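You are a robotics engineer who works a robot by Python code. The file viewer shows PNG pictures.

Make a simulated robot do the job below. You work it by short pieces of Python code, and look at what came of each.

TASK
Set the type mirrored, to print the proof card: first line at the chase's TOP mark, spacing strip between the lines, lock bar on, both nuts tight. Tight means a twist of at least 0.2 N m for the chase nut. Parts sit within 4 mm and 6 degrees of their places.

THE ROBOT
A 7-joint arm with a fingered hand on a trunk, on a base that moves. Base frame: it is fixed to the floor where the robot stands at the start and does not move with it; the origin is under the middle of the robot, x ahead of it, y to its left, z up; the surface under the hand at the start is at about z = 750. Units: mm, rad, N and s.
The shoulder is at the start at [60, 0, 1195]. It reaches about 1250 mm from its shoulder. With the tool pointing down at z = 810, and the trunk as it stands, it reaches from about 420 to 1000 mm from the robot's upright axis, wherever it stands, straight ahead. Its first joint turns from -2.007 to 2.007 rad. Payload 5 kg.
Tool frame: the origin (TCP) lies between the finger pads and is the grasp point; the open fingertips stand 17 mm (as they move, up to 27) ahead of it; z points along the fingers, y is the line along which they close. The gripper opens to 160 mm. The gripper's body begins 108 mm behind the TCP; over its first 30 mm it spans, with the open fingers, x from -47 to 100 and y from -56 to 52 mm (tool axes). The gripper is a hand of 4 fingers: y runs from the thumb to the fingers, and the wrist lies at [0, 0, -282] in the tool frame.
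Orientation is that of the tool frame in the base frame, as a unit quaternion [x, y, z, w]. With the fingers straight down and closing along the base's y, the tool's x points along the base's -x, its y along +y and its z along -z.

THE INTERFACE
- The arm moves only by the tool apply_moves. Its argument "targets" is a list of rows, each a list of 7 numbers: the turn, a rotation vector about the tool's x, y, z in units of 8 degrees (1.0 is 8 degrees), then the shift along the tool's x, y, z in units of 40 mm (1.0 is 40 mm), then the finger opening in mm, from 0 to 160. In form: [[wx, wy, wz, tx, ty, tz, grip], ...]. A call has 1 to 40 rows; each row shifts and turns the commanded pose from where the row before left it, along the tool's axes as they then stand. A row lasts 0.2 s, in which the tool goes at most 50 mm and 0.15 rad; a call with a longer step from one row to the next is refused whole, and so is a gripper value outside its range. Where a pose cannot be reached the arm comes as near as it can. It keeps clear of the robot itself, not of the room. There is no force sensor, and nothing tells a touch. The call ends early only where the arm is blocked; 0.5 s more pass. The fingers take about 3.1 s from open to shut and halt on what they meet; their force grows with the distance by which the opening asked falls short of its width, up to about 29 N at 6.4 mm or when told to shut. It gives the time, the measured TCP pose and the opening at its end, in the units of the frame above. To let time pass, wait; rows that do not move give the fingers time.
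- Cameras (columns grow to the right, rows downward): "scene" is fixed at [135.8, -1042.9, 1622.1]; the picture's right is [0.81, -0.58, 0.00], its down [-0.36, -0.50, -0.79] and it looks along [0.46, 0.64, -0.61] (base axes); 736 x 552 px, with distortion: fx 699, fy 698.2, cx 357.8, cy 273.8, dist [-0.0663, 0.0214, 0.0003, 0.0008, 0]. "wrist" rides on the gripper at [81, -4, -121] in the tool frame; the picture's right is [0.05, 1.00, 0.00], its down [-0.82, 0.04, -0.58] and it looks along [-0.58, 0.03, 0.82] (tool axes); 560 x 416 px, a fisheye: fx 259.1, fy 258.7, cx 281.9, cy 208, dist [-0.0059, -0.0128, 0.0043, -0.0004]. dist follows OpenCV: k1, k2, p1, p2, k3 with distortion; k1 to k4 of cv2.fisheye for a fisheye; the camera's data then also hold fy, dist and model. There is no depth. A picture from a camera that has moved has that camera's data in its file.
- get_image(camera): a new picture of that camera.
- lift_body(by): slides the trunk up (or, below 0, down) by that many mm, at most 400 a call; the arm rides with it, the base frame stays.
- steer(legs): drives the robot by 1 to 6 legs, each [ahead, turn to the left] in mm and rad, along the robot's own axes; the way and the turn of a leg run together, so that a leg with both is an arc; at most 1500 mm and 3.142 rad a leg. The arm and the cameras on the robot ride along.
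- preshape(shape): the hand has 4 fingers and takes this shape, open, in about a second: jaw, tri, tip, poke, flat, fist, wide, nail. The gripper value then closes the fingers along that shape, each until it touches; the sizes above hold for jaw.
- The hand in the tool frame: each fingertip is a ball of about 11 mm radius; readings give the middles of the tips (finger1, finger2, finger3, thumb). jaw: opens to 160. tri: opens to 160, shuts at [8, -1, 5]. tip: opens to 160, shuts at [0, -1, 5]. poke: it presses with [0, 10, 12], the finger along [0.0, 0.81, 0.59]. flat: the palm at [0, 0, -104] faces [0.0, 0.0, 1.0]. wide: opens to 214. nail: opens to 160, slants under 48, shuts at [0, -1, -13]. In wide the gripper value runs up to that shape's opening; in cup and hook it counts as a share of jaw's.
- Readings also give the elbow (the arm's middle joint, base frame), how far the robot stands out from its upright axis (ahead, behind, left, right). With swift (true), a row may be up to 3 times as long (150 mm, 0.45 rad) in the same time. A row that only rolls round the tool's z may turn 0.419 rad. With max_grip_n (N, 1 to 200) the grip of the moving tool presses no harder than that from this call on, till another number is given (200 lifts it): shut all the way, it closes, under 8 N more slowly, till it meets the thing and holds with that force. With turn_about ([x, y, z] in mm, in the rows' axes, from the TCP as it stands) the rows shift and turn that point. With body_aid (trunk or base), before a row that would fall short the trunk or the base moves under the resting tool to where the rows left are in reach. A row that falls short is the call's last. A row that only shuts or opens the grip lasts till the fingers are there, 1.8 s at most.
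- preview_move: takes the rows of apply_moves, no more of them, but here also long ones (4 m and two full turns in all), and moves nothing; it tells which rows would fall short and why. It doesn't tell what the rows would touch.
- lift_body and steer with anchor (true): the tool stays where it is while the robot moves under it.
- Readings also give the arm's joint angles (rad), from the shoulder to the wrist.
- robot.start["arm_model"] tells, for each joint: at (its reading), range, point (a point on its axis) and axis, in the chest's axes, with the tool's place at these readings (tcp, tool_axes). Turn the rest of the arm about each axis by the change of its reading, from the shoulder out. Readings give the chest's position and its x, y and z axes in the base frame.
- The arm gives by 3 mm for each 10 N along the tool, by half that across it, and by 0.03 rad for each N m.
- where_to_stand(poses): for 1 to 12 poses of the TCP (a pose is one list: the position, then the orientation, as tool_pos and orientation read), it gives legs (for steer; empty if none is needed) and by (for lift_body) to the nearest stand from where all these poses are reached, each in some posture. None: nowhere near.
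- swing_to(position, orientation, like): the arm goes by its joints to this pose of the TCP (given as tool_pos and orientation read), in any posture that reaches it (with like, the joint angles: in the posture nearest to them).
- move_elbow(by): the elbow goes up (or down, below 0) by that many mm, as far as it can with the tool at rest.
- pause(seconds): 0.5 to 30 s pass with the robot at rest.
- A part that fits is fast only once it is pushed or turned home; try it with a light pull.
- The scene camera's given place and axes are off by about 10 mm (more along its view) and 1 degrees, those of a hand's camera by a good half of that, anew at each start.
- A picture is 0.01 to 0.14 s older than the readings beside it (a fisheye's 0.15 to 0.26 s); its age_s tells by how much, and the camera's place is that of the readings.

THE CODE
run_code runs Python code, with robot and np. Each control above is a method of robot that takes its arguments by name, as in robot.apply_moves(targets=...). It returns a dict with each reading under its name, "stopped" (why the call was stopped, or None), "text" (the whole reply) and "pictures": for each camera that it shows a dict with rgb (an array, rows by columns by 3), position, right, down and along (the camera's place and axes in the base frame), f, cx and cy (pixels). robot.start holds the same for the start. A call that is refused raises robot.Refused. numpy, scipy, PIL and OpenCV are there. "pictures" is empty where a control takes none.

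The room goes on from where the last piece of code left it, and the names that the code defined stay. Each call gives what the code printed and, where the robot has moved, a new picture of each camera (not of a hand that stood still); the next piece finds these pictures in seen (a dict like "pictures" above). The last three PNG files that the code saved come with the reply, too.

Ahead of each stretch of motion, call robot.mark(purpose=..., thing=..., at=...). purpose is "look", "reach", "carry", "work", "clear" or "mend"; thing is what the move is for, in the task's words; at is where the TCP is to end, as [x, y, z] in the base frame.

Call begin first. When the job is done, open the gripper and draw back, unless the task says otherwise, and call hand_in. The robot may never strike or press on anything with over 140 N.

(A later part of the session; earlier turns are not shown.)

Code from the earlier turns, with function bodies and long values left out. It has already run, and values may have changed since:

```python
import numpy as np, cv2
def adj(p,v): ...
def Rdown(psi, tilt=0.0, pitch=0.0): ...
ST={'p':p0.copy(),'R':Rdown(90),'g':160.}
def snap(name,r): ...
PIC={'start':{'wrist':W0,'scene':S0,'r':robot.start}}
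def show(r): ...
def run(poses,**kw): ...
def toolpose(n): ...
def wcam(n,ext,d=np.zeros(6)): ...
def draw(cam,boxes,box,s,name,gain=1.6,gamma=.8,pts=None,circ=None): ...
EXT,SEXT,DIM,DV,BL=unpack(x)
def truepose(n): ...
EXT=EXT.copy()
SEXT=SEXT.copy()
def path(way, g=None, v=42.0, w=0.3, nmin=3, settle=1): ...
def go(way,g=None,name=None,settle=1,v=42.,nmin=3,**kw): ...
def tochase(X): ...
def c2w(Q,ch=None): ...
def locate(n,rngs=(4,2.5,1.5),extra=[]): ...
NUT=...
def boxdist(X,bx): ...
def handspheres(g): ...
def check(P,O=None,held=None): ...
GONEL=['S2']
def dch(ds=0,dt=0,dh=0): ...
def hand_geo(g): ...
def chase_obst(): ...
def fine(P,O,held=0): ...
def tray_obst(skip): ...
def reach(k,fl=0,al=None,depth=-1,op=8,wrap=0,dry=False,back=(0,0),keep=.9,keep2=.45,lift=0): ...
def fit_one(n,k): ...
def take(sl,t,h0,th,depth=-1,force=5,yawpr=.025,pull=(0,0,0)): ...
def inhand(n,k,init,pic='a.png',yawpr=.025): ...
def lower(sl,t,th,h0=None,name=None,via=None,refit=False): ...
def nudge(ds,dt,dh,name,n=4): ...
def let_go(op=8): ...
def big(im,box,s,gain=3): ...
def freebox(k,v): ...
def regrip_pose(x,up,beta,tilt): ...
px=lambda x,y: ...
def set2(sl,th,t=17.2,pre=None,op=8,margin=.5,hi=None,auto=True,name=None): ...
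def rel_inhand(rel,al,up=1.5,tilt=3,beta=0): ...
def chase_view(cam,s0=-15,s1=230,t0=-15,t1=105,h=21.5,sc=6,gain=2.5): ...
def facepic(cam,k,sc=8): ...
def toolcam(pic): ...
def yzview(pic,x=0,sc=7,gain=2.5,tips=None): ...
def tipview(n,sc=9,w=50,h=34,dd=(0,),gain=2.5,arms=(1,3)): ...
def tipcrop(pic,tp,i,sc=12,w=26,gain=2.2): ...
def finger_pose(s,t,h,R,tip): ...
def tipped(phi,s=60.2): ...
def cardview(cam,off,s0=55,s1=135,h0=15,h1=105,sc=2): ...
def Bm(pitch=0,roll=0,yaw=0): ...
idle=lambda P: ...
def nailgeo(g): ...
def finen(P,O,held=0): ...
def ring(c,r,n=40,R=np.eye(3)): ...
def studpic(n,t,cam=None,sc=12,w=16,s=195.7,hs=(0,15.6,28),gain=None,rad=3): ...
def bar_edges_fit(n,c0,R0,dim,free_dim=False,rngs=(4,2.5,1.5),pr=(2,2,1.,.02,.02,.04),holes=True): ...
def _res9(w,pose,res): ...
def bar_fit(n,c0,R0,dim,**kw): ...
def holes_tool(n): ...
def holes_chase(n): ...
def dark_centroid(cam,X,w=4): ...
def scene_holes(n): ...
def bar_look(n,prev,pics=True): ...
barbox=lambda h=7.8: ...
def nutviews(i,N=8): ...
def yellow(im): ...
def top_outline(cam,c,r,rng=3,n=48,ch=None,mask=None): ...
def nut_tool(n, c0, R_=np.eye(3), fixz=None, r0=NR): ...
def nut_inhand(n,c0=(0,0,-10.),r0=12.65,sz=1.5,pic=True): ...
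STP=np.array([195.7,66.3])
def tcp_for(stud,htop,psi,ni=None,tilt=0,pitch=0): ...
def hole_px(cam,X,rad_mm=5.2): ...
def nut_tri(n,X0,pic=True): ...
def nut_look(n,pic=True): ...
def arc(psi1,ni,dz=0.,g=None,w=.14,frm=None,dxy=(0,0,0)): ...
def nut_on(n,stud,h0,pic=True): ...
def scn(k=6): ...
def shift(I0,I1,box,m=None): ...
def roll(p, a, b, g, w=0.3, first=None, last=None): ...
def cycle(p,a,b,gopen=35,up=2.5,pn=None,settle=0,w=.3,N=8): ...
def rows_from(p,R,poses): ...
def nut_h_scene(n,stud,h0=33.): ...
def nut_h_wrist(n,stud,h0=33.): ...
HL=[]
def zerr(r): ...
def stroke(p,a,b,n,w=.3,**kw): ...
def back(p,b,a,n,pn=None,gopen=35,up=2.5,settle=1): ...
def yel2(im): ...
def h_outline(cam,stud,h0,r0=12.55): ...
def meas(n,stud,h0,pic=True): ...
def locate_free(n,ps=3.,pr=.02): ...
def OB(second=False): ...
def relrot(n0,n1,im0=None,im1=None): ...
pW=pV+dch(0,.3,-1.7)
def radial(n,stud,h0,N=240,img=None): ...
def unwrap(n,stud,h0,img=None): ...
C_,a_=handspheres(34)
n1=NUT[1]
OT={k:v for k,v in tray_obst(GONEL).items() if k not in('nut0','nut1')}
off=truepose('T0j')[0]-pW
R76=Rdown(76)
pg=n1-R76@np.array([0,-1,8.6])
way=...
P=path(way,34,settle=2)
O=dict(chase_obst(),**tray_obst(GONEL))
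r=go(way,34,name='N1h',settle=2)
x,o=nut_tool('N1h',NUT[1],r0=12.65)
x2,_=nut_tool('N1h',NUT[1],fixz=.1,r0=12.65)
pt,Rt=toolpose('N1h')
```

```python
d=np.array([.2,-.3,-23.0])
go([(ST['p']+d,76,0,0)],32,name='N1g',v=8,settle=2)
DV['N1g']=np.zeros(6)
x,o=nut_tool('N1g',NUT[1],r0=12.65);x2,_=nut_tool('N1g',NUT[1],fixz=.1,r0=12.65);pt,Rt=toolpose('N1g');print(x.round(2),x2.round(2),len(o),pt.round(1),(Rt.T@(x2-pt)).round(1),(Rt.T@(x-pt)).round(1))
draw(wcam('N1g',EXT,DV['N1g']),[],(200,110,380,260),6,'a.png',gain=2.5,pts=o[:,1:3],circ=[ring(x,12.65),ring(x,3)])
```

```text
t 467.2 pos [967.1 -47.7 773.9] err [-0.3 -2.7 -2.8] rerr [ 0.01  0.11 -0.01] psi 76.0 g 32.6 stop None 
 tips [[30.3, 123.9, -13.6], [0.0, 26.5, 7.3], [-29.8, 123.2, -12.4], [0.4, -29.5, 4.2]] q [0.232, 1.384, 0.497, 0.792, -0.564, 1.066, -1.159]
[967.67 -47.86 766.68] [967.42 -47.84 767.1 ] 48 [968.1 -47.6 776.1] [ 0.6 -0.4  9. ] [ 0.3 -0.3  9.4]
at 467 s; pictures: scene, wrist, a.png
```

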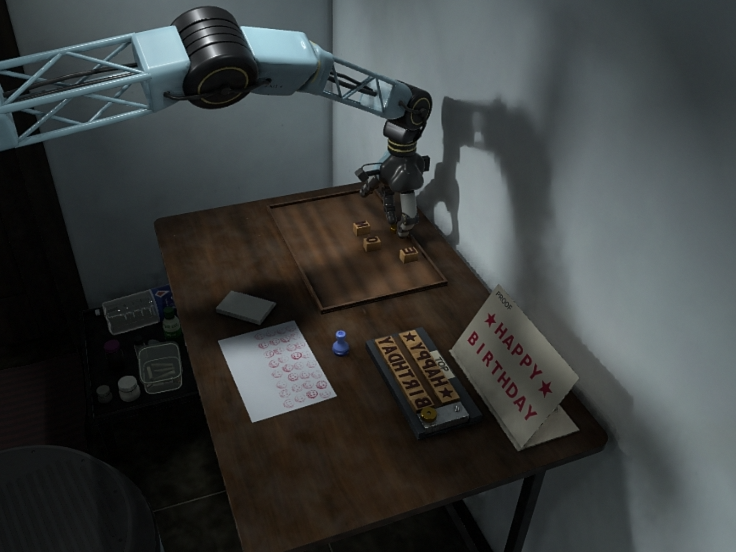

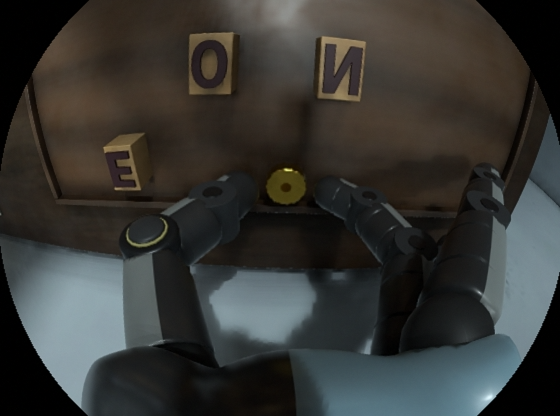

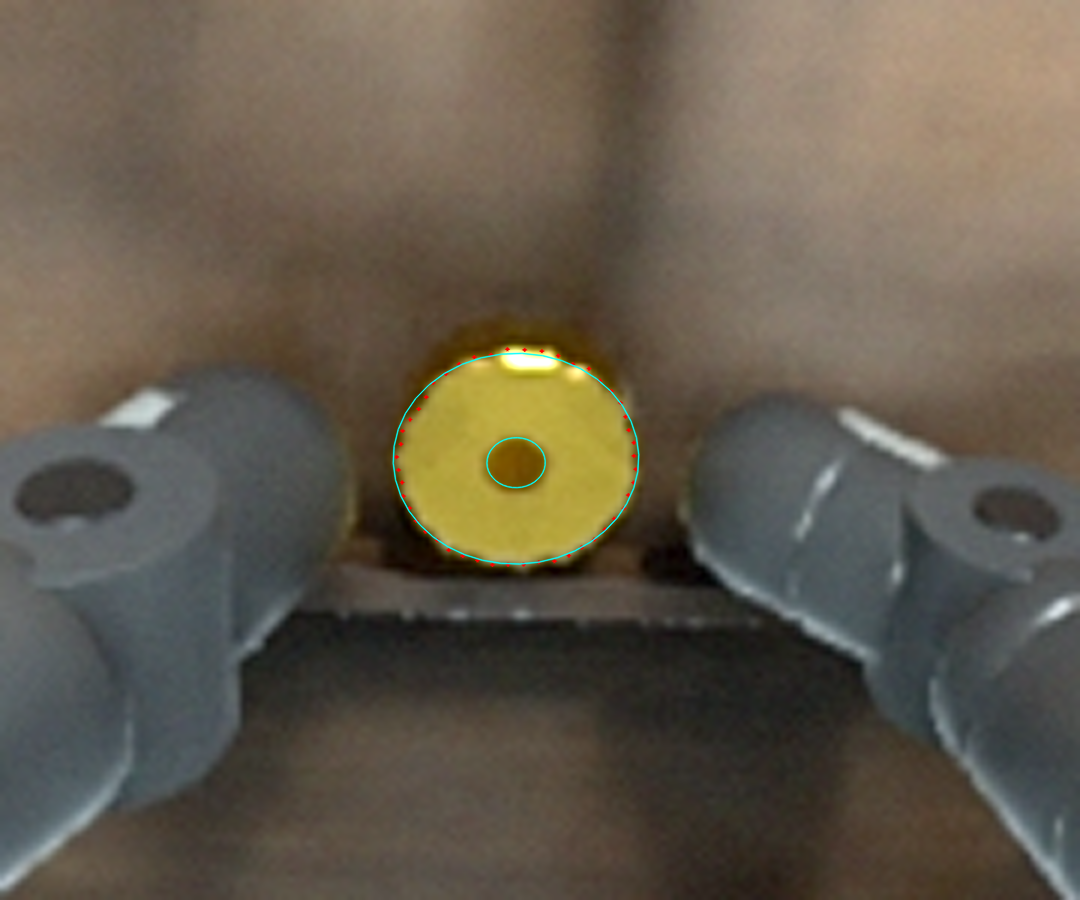

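```python
q=ST['p']+[-.2,0,-1.5];R=ST['R']
r=run([(q,R,32),(q,R,0),(q,R,0),(q,R,0)],max_grip_n=6);show(r);snap('N1c',r)
robot.mark(purpose='carry',thing='second chase nut',at=c2w([195.7,66.3,43]).round(0).tolist())
r=run([(q+[0,0,z],R,0) for z in(2,6,13,21,27,30,30)]);show(r);snap('N1l',r)
x=nut_inhand('N1l',(0,-1,8.));print(x[:3].round(2),np.degrees(x[3:]).round(1))
```

```text
t 469.1 pos [966.8 -47.2 773.6] err [-0.4 -2.2 -1.6] rerr [ 0.01  0.11 -0.01] psi 76.0 g 19.6 stop None 
 tips [[29.7, 106.2, -1.2], [0.1, 19.0, 5.6], [-30.0, 108.9, -1.2], [0.4, -23.0, 4.2]] q [0.232, 1.388, 0.497, 0.789, -0.564, 1.066, -1.161]
t 470.7 pos [967.5 -48.  803.9] err [ 0.3 -3.  -1.3] rerr [ 0.01  0.11 -0.01] psi 76.0 g 19.3 stop None 
 tips [[29.7, 94.3, 4.0], [0.1, 19.0, 5.6], [-29.8, 102.3, 1.4], [0.4, -23.0, 4.2]] q [0.237, 1.342, 0.499, 0.817, -0.555, 1.084, -1.157]
[ 0.92 -0.06  7.92] [ 0.3 -1.2]
at 471 s; pictures: scene, wrist, a.png
```

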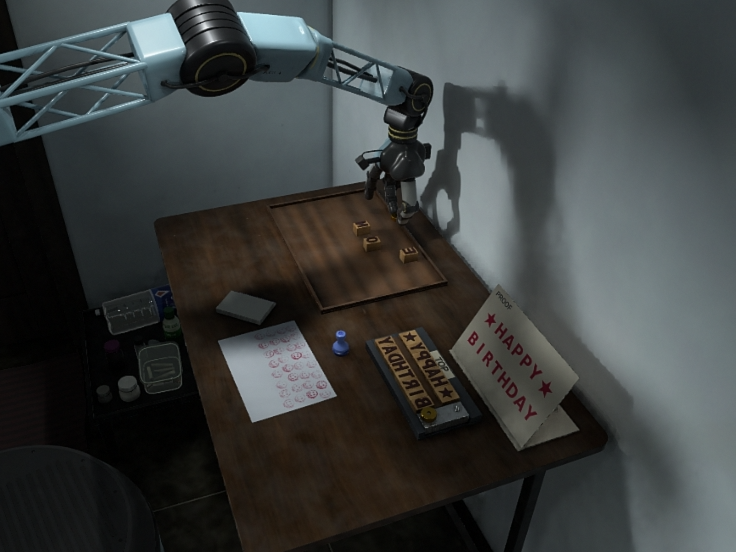

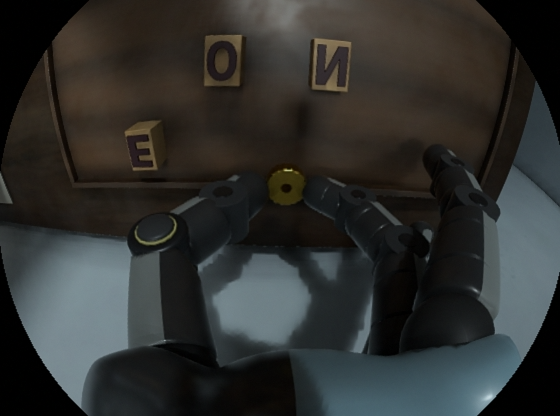

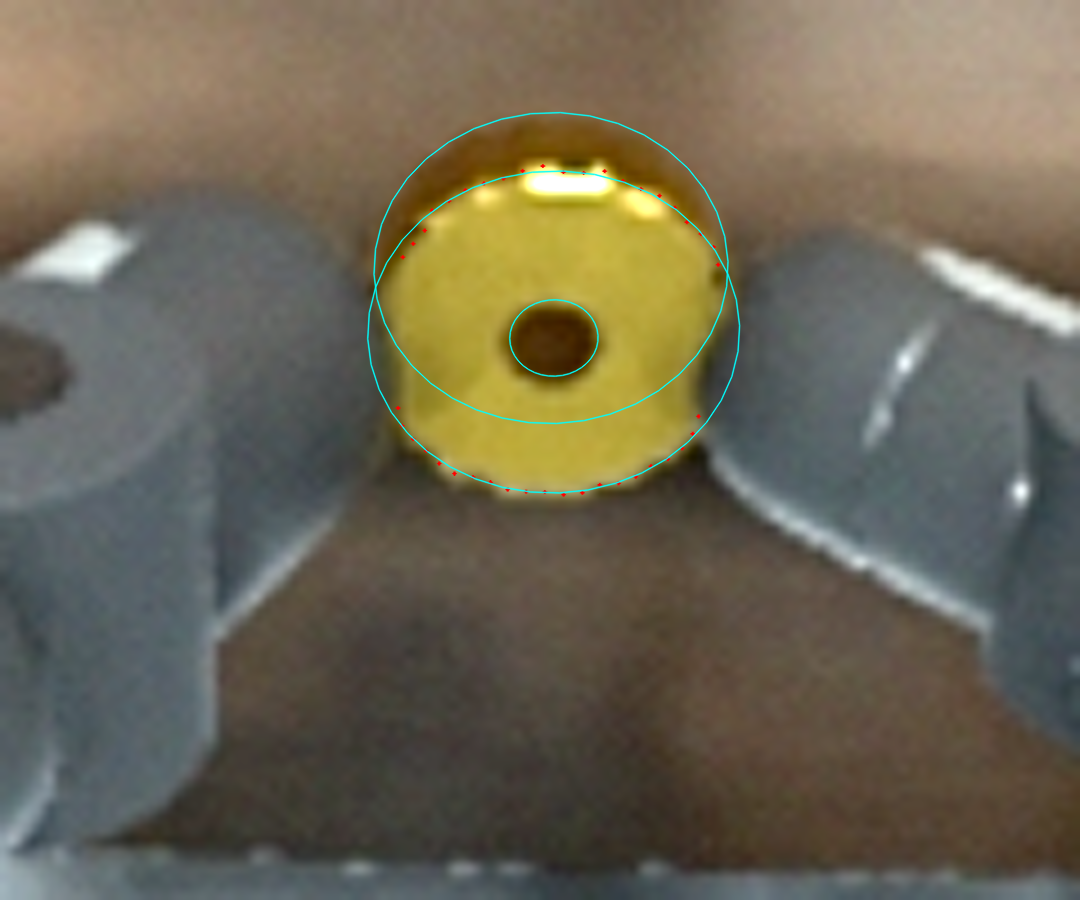

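```python
GONEL.append('nut1') if 'nut1' not in GONEL else None
NI=np.array([.6,-.1,7.6])
def idle(P,O,sq=True):
    pts=[((x,y,z),11.5) for x in(-30,30) for y,z in(((124.5,-14.6),(113,-6),(96,4)) if sq else ((124.5,-14.6),))]+([((x,99,19),1.) for x in(-30,30)] if sq else [((x,130,0),1.) for x in(-30,30)])
    X0=np.array([a for a,_ in pts],float);a=np.array([b for _,b in pts]);best={}
    for p,R,g in P:
        for k,b in O.items(): best[k]=min(best.get(k,1e9),(boxdist(p+X0@R.T,b)-a).min())
    return {k:round(float(v),1) for k,v in sorted(best.items(),key=lambda kv:kv[1])[:3]}
O2=OB(True)
for ps in(-68,-72,-76,-80,-84,-194,-230,-250,-260,-280):
    Pq=[(c2w([*STP,hh]),Rdown(ps),g) for hh in(43,48) for g in(11,)];print(ps,idle(Pq,O2),check(Pq),fine(Pq,O2))
PS1=-78
way=[(c2w([-290,160,75]),62,0,0),(c2w([-140,62,92]),5,0,0),(c2w([15,20,92]),-50,0,0),(c2w([150,48,84]),-74,0,0),(tcp_for(STP,28+14+19,PS1)+[-1.8,3,1.2],PS1,0,0),(tcp_for(STP,28+14+8,PS1)+[-1.8,3,1.2],PS1,0,0)]
P=path(way,0,v=36,settle=3);print(len(P))
O=dict(O2,**tray_obst(GONEL));O.pop('nut1',None) if False else None
O={k:v for k,v in O.items() if not(k in('nut0','nut1') and v[0][1]>-400)}
print(check(P,O,19),check(P,None,19),fine(P,O,19),idle(P,O))
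print(robot.preview_move(targets=rows_from(ST['p'],ST['R'],P))['text'][:200])
```

```text
-68 {'card': -14.9, 'table': 28.7, 'top': 54.5} {'card': -13, 'wall': 124, 'stamp': 156} {'T:relief': -1.3, 'T:type': 1.0, 'F:bar': 6.3, 'T:bar': 6.4}
-72 {'card': -11.1, 'table': 28.7, 'top': 55.2} {'card': -10, 'wall': 130, 'stamp': 155} {'T:relief': -1.3, 'T:type': 1.0, 'F:bar': 6.3, 'T:bar': 6.6}
-76 {'card': -5.6, 'table': 28.7, 'top': 56.2} {'card': -5, 'wall': 134, 'stamp': 155} {'T:relief': -1.3, 'T:type': 1.0, 'F:bar': 6.3, 'T:bar': 6.9}
-80 {'card': -0.3, 'table': 28.7, 'top': 57.5} {'card': 1, 'wall': 131, 'stamp': 155} {'T:relief': -1.3, 'T:type': 1.0, 'F:bar': 6.3, 'T:bar': 7.3}
-84 {'card': 4.9, 'table': 28.7, 'top': 59.0} {'card': 8, 'wall': 129, 'stamp': 156} {'T:relief': -1.3, 'T:type': 1.0, 'F:bar': 6.3, 'T:bar': 7.7}
-194 {'bot': 21.2, 'type': 23.6, 'relief': 23.8} {'card': 24, 'wall': 149, 'stamp': 156} {'F:bar': 6.3, 'T:top': 10.0, 'T:bar': 10.9, 'F:nutb2': 11.8}
-230 {'relief': -0.3, 'type': 2.0, 'bot': 11.7} {'card': 33, 'stamp': 102, 'wall': 160} {'F:type': 4.3, 'F:relief': 4.8, 'F:bar': 6.3, 'T:bar': 7.2}
-250 {'relief': -0.3, 'type': 2.0, 'bot': 11.3} {'card': 46, 'stamp': 99, 'wall': 162} {'F:type': 2.0, 'F:relief': 2.5, 'F:bar': 6.3, 'T:bar': 7.1}
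-260 {'relief': -0.3, 'type': 2.0, 'bot': 11.0} {'card': 50, 'stamp': 101, 'wall': 165} {'F:type': 1.5, 'F:relief': 2.2, 'F:bar': 6.3, 'T:bar': 7.3}
-280 {'relief': -0.3, 'type': 2.0, 'top': 11.0} {'card': 49, 'stamp': 100, 'wall': 173} {'F:type': 1.5, 'F:relief': 2.2, 'F:bar': 6.3, 'T:bar': 9.2}
28
{'card': 9, 'relief': 19, 'type': 21, 'bar': 27, 'nut0': 28} {'card': 9, 'stamp': 50, 'wall': 56} {'T:relief': 14.5, 'T:type': 16.8, 'F:bar': 22.1, 'T:bar': 23.9} {'card': 7.9, 'rim3': 28.7, 'table': 44.5}
every row is in reach
fingertips at the last pose, as now bent (base frame): [[765.0, -618.0, 808.0], [721.0, -551.0, 807.0], [708.0, -638.0, 810.0], [712.0, -510.0, 809.0]]
at 471 s; pictures: scene, wrist
```

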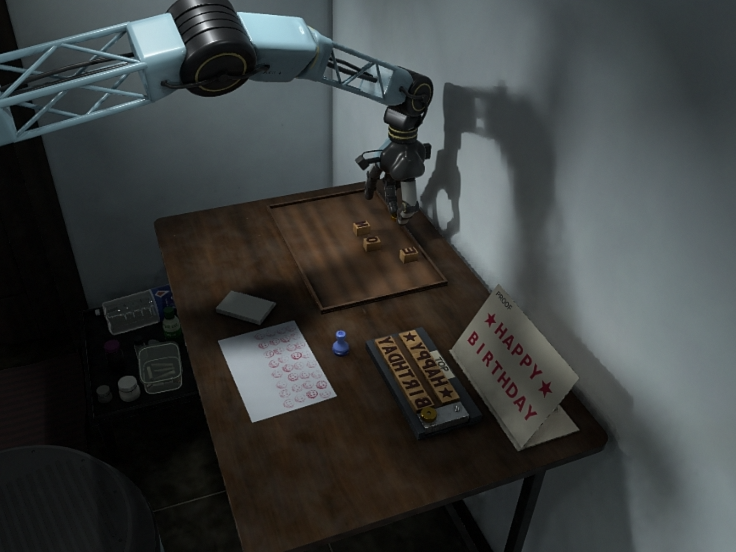

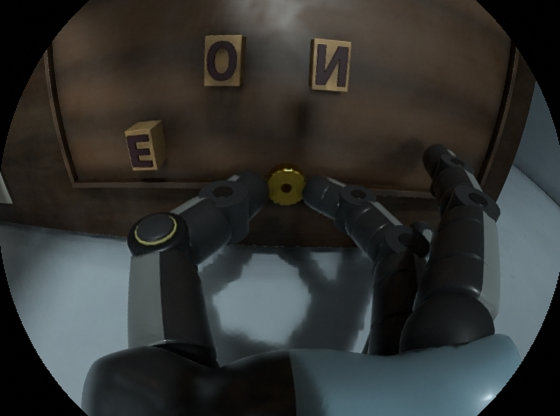

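```python
PS1=-86;bias=np.array([-1.8,3,1.2])
way=[(c2w([-290,160,75]),60,0,0),(c2w([-140,62,92]),0,0,0),(c2w([15,20,92]),-56,0,0),(c2w([150,48,84]),-82,0,0),(tcp_for(STP,28+14+19,PS1)+bias,PS1,0,0),(tcp_for(STP,28+14+8,PS1)+bias,PS1,0,0)]
P=path(way,0,v=36,settle=3);c1,c2,c3=check(P,O,19),fine(P,O,19),idle(P,O);print(len(P),c1,c2,c3)
assert min(c1.values())>12 and min(c3.values())>12
r=go(way,0,name='N1p',v=36,settle=3);print(r['elbow'])
def nut_look2(n,pic=True):
    ob=locate(n);pt,Rt=truepose(n);x=nut_inhand(n,(.5,0,7.6),pic=False);X,f=nut_tri(n,pt+Rt@x[:3],False)
    print('DV',DV[n][:3].round(1),'tcp',tochase(pt).round(1),'inhand fit',x[:3].round(1),np.degrees(x[3:]).round(1),'-> ',tochase(pt+Rt@x[:3]).round(2),'\n tri',tochase(X).round(2),f.round(1),'tool',(Rt.T@(X-pt)).round(2))
    if pic:
        cir=[ring(c2w([195.7,66.3,h]),3) for h in(28,15.6)]+[ring(X,12.55),ring(X,3),ring(c2w([195.6,14.4,29.8]),12.55),ring(c2w([195.6,14.4,29.8]),3)]
        draw(wcam(n,EXT,DV[n]),[barbox()],(185,110,385,300),6,'a.png',gain=3,circ=cir,pts=ob[2]);draw(adj(PIC[n]['scene'],SEXT),[barbox()],(410,375,490,440),13,'c.png',gain=3,circ=cir)
    return X
X=nut_look2('N1p')
```

```text
29 {'relief': 19, 'type': 21, 'card': 21, 'bar': 27, 'nut1': 30} {'T:relief': 14.5, 'T:type': 16.8, 'F:bar': 22.1, 'T:bar': 24.7} {'card': 18.3, 'rim3': 28.3, 'table': 44.5}
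t 476.7 pos [ 716.6 -533.6  811. ] err [-0.8 -3.6 -3. ] rerr [ 0.11  0.   -0.22] psi -86.2 g 19.2 stop None 
 tips [[29.7, 94.3, 4.0], [0.1, 19.0, 5.6], [-30.6, 102.0, 2.2], [0.4, -23.0, 4.2]] q [0.63, 1.14, -0.099, 1.154, 0.124, 0.855, 0.752]
[440.8, -280.4, 1362.8]
DV [ 0.7 -0.2  0.7] tcp [197.3  66.8  56.8] inhand fit [ 1.2 -0.   8.1] [-1.   0.2] ->  [196.85  67.87  48.72] 
 tri [196.64  68.19  50.4 ] [ 0.3 -0.1 -0.6 -0.3] tool [ 1.53 -0.14  6.42]
at 477 s; pictures: scene, wrist, a.png, c.png
```

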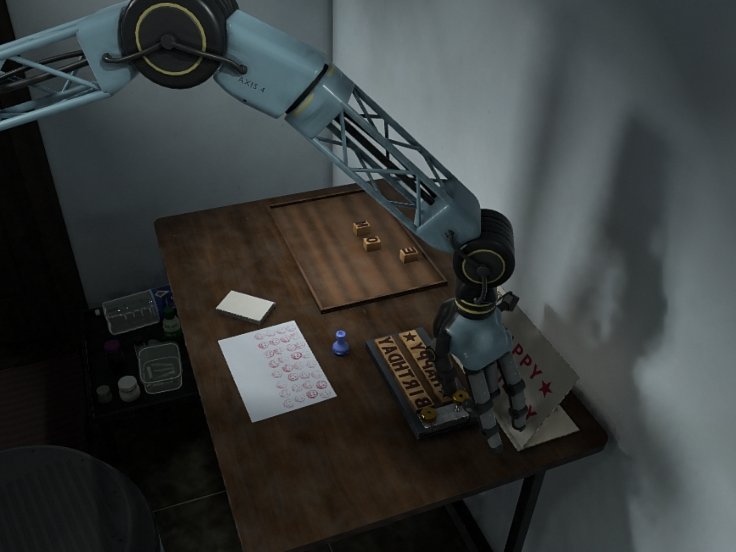

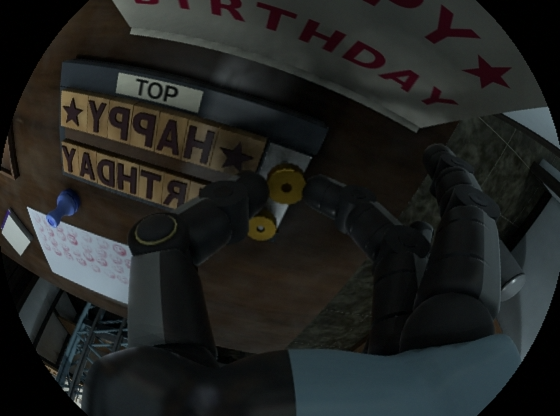

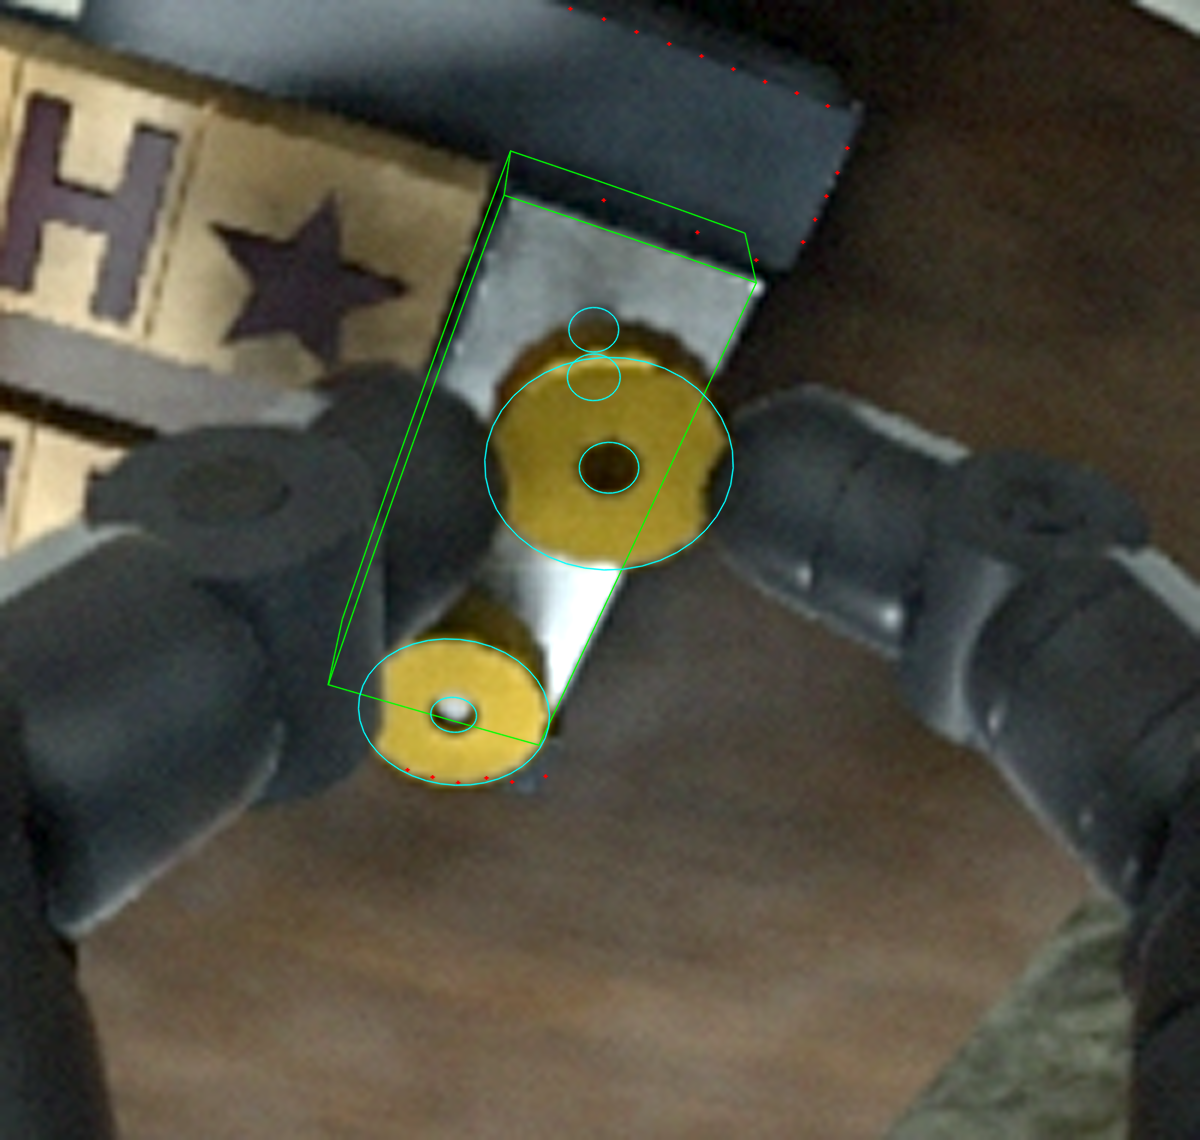

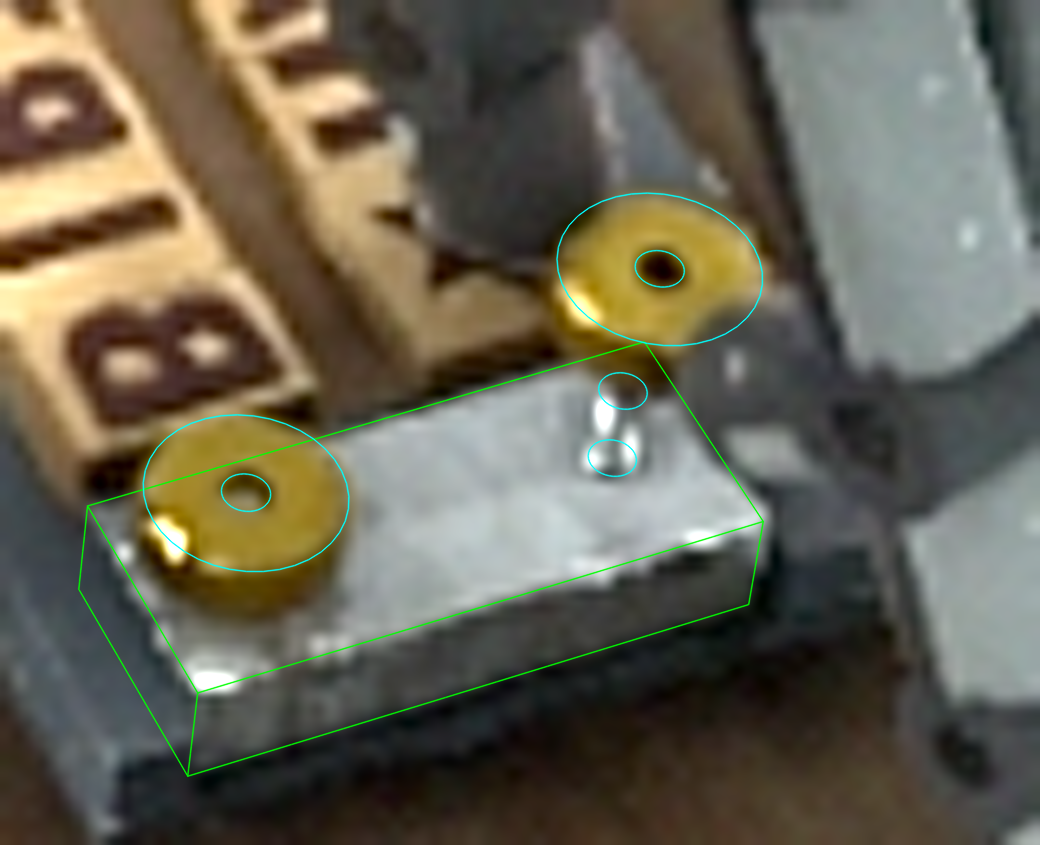

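```python
e=np.array([-.9,-1.6,-7.0])
go([(ST['p']+dch(*(e*[1,1,.35])),PS1,0,0),(ST['p']+dch(*e),PS1,0,0)],0,name='N1q',v=5,settle=3)
X=nut_look2('N1q')
```

```text
t 478.3 pos [ 715.4 -531.5  804.7] err [-0.7 -2.7 -2.3] rerr [ 0.11  0.   -0.1 ] psi -86.1 g 19.2 stop None 
 tips [[29.7, 94.3, 4.0], [0.1, 19.0, 5.6], [-30.6, 102.0, 2.2], [0.4, -23.0, 4.2]] q [0.628, 1.145, -0.099, 1.161, 0.124, 0.843, 0.75]
DV [ 0.4 -1.1  0.3] tcp [195.2  65.3  50.5] inhand fit [ 1.1 -0.1  8.2] [-0.8  0.2] ->  [194.77  66.37  42.3 ] 
 tri [194.66  66.59  43.92] [ 0.1 -0.1 -0.2 -0.1] tool [ 1.38 -0.14  6.61]
at 478 s; pictures: scene, wrist, a.png, c.png
```

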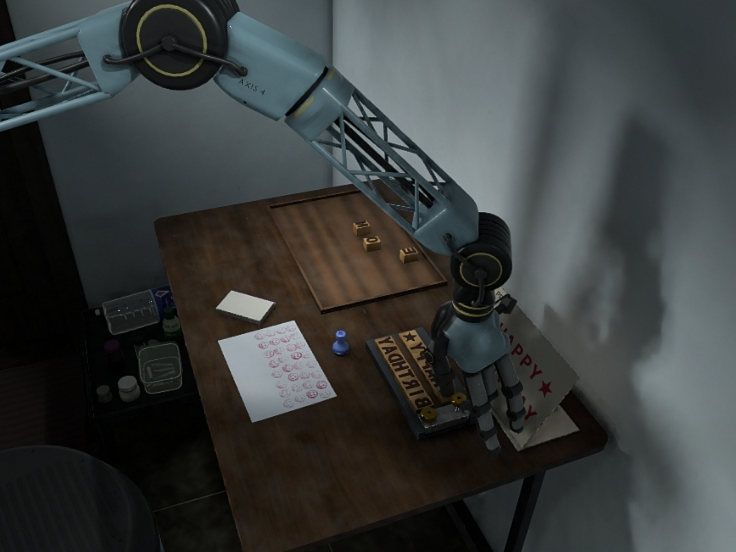

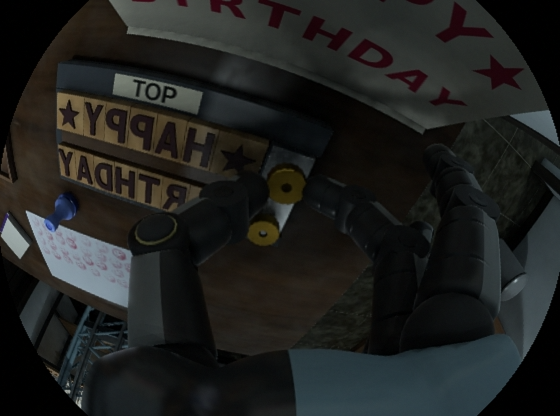

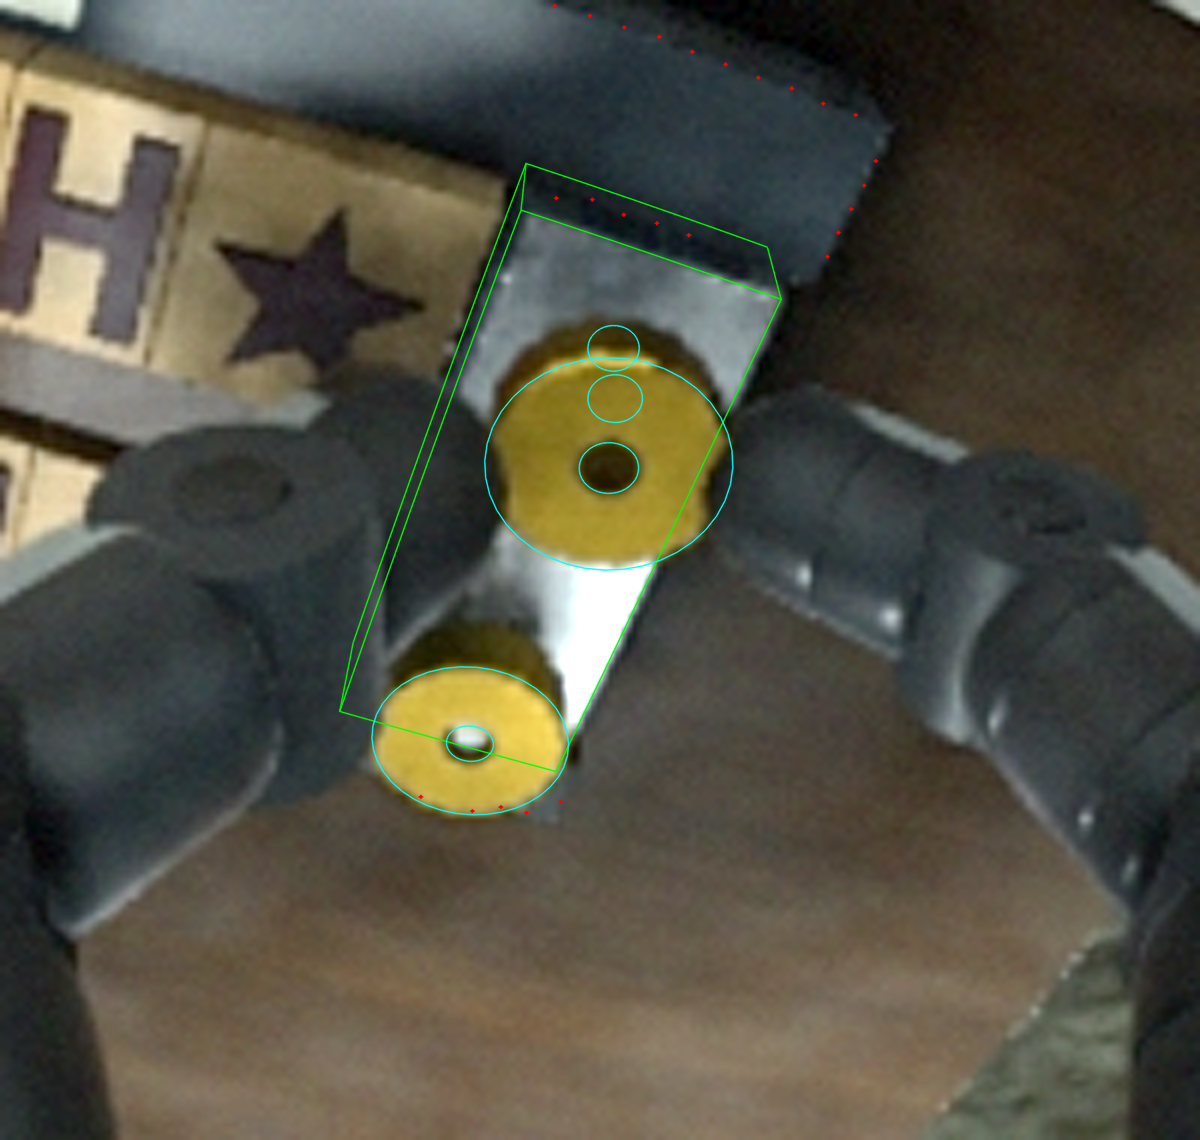

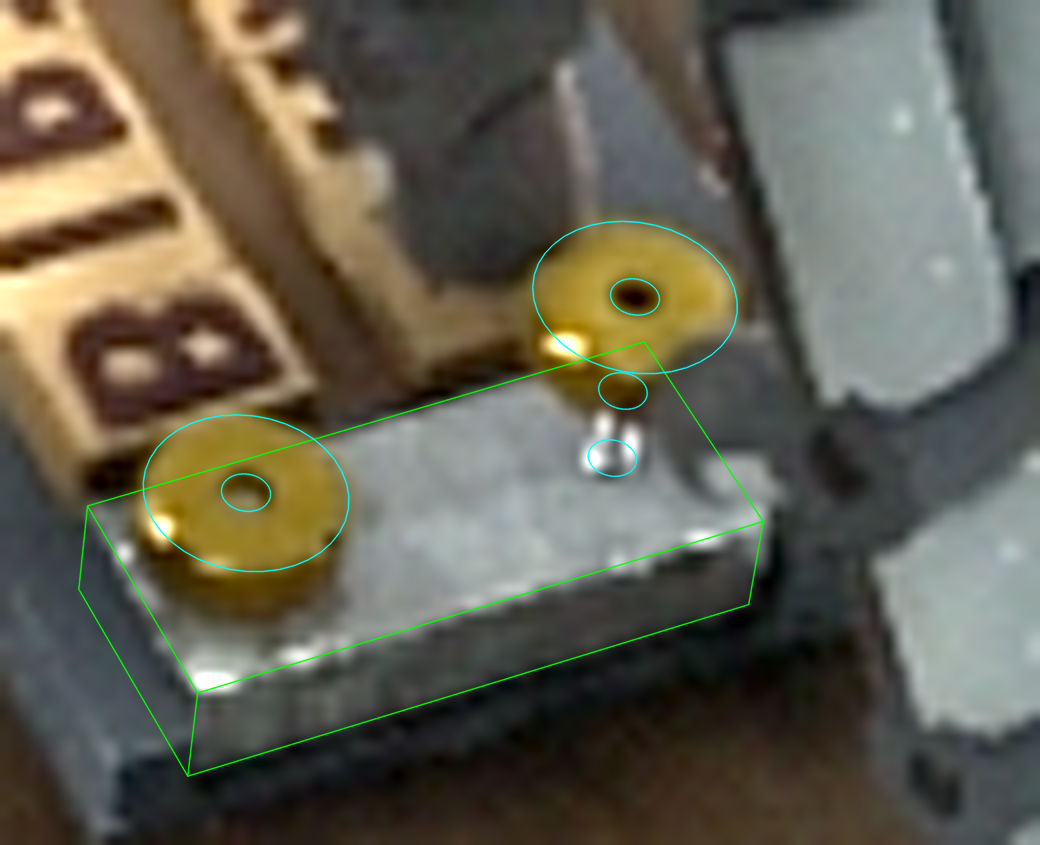

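```python
go([(ST['p']+dch(.5,-.1,-1),PS1,0,0),(ST['p']+dch(.5,-.1,-5.3),PS1,0,0)],0,name='N1r',v=2.5,settle=3)
X=nut_look2('N1r')
```

```text
t 480.0 pos [ 715.5 -531.7  799.8] err [-0.4 -2.5 -1.9] rerr [ 0.11  0.   -0.1 ] psi -86.1 g 19.2 stop None 
 tips [[29.7, 94.3, 4.0], [0.1, 19.0, 5.6], [-30.6, 102.0, 2.2], [0.4, -23.0, 4.2]] q [0.63, 1.154, -0.099, 1.155, 0.126, 0.84, 0.749]
DV [ 0.4 -0.7  0.1] tcp [196.5  65.3  45.2] inhand fit [1.1 0.1 8.4] [-1.3  0.4] ->  [196.17  66.37  36.89] 
 tri [195.94  66.46  38.45] [ 0.  -0.  -0.1 -0. ] tool [ 1.24 -0.14  6.8 ]
at 480 s; pictures: scene, wrist, a.png, c.png
```

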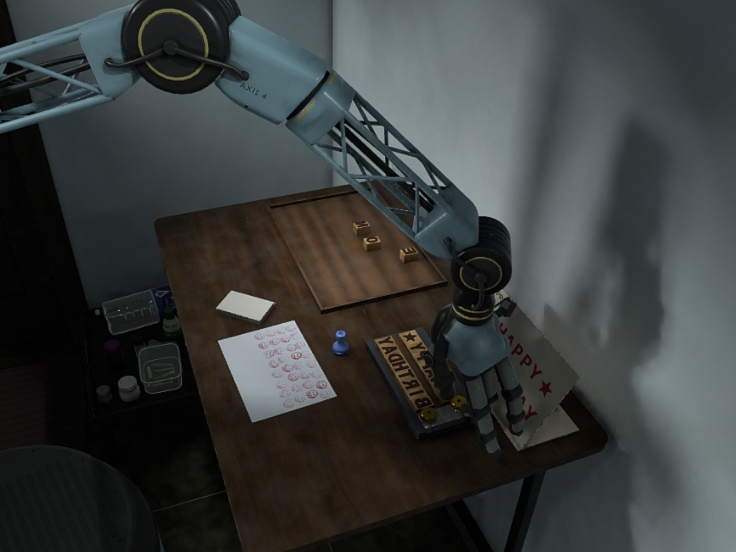

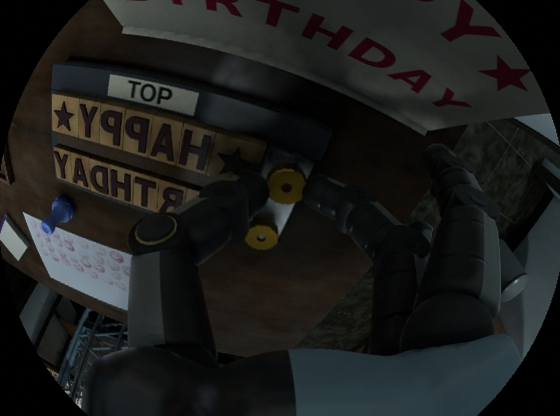

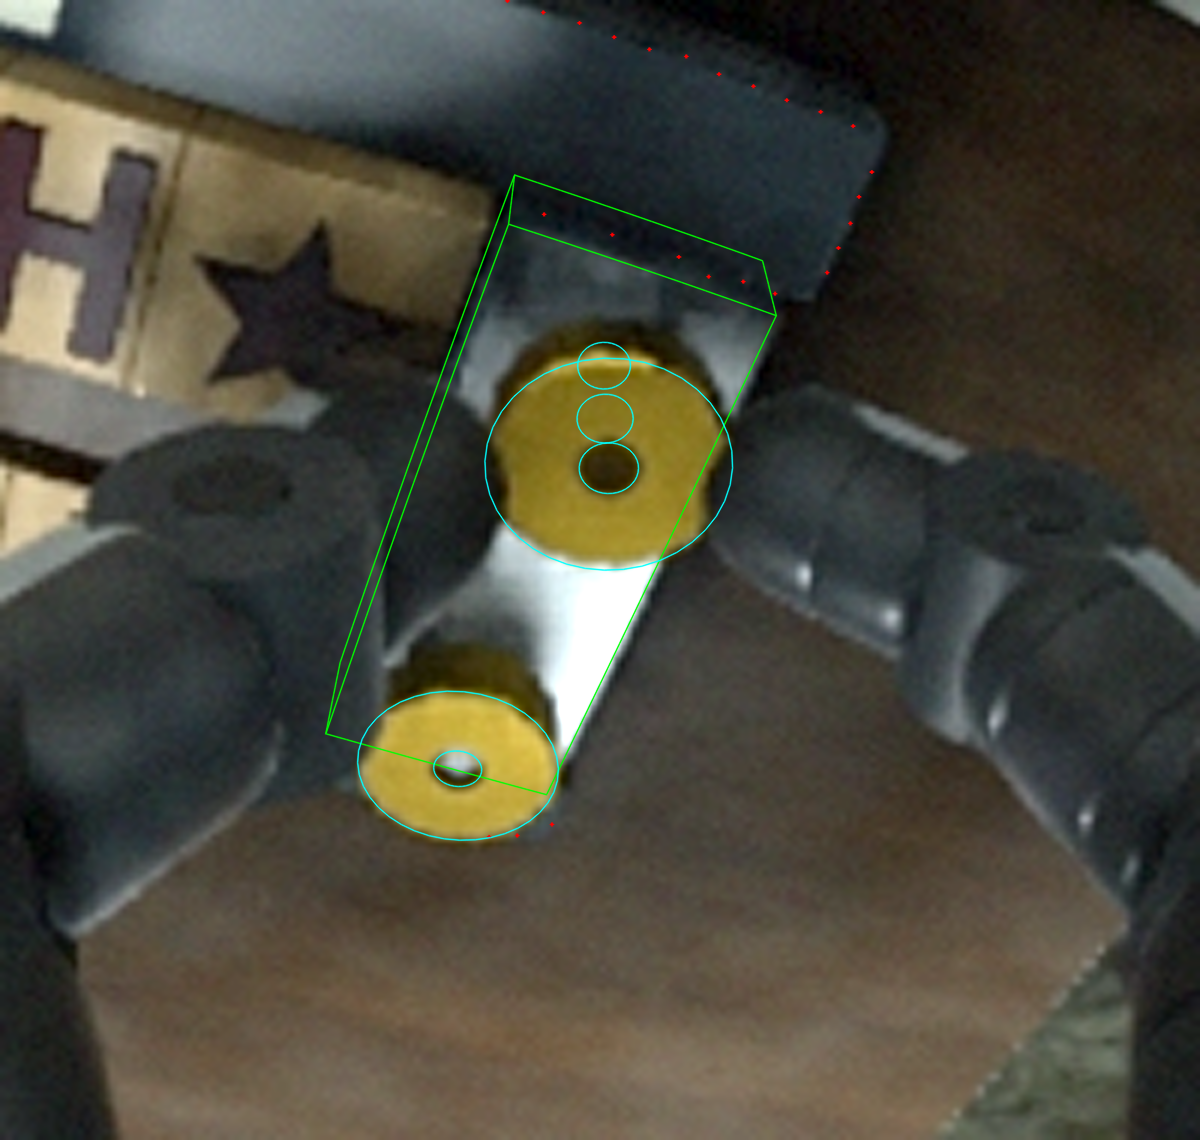

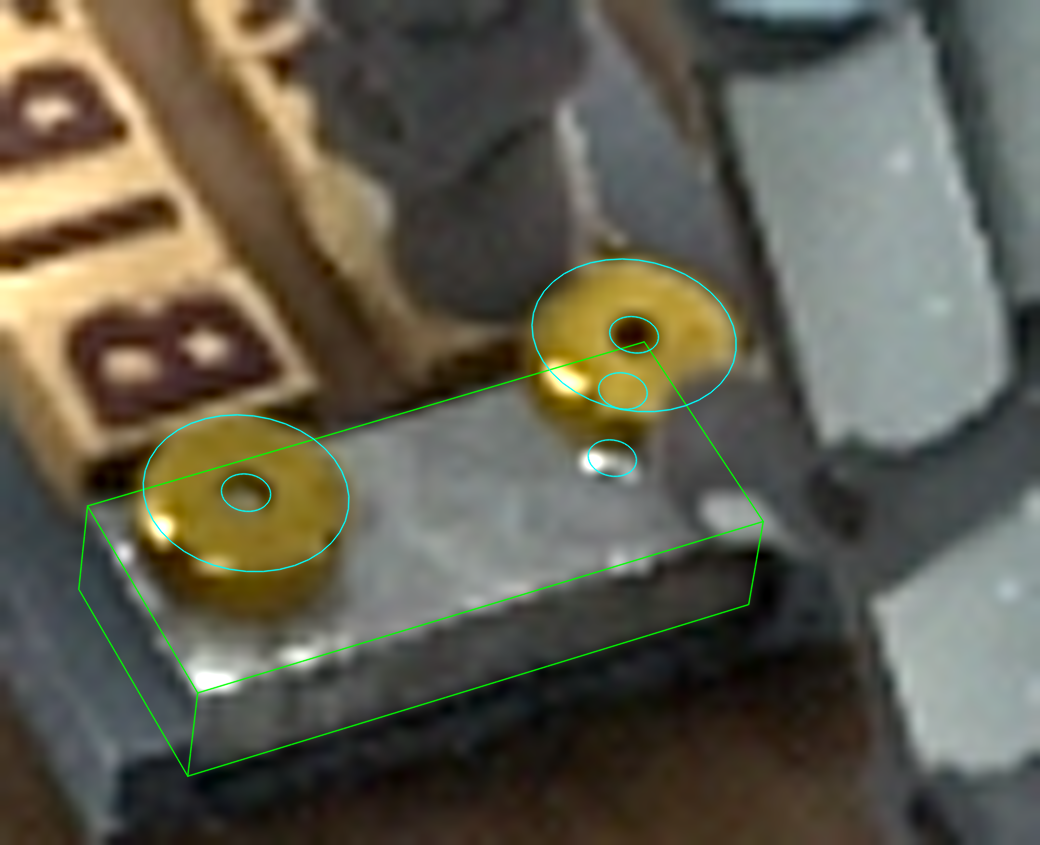

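```python
robot.mark(purpose='work',thing='second chase nut',at=(ST['p']+[0,0,4]).round(0).tolist())
q=ST['p'].copy();R=ST['R']
r=run([(q,R,27),(q+[0,0,3],R,27),(q+[0,0,5],R,27),(q+[0,0,5],R,27),(q+[0,0,5],R,27)]);show(r);snap('N1t',r)
STm=(195.6,66.4)
def meas2(n,h0,stud=STm,pic=True):
    ob=locate(n);pt,Rt=truepose(n);cs=adj(PIC[n]['scene'],SEXT);cw=wcam(n,EXT,DV[n]);a=h_outline(cs,stud,h0);a=h_outline(cs,stud,a[0]);b=h_outline(cw,stud,h0);b=h_outline(cw,stud,b[0]);X=c2w([*stud,a[0]])
    print('   ',n,'tcp',tochase(pt).round(1),'scene',a.round(2),'wrist',b.round(2),'nut in tool',(Rt.T@(X-pt)).round(1));HL.append((n,a[0]))
    if pic:
        cir=[ring(X,12.55),ring(X,3)];draw(cw,[],(195,110,375,260),6,'a.png',gain=3,circ=cir);draw(cs,[],(410,375,490,440),13,'c.png',gain=3,circ=cir)
    return a[0]
h=meas2('N1t',34.);X,f=nut_tri('N1t',c2w([*STm,h]),False);print(tochase(X).round(2),f.round(1))
```

```text
t 482.0 pos [ 716.3 -531.7  805.8] err [ 0.4 -2.5 -0.9] rerr [ 0.11  0.   -0.1 ] psi -86.1 g 25.2 stop None 
 tips [[30.4, 124.5, -14.8], [0.5, 23.8, 7.0], [-30.2, 124.1, -15.2], [0.9, -25.7, 3.9]] q [0.63, 1.147, -0.101, 1.157, 0.126, 0.845, 0.749]
    N1t tcp [197.   65.6  50.7] scene [33.88 -0.   12.35] wrist [32.6   0.31 12.38] nut in tool [ 1.1 -1.  16.8]
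[195.6   66.72  34.03] [-0.1  0.1  0.2  0.1]
at 482 s; pictures: scene, wrist, a.png, c.png
```

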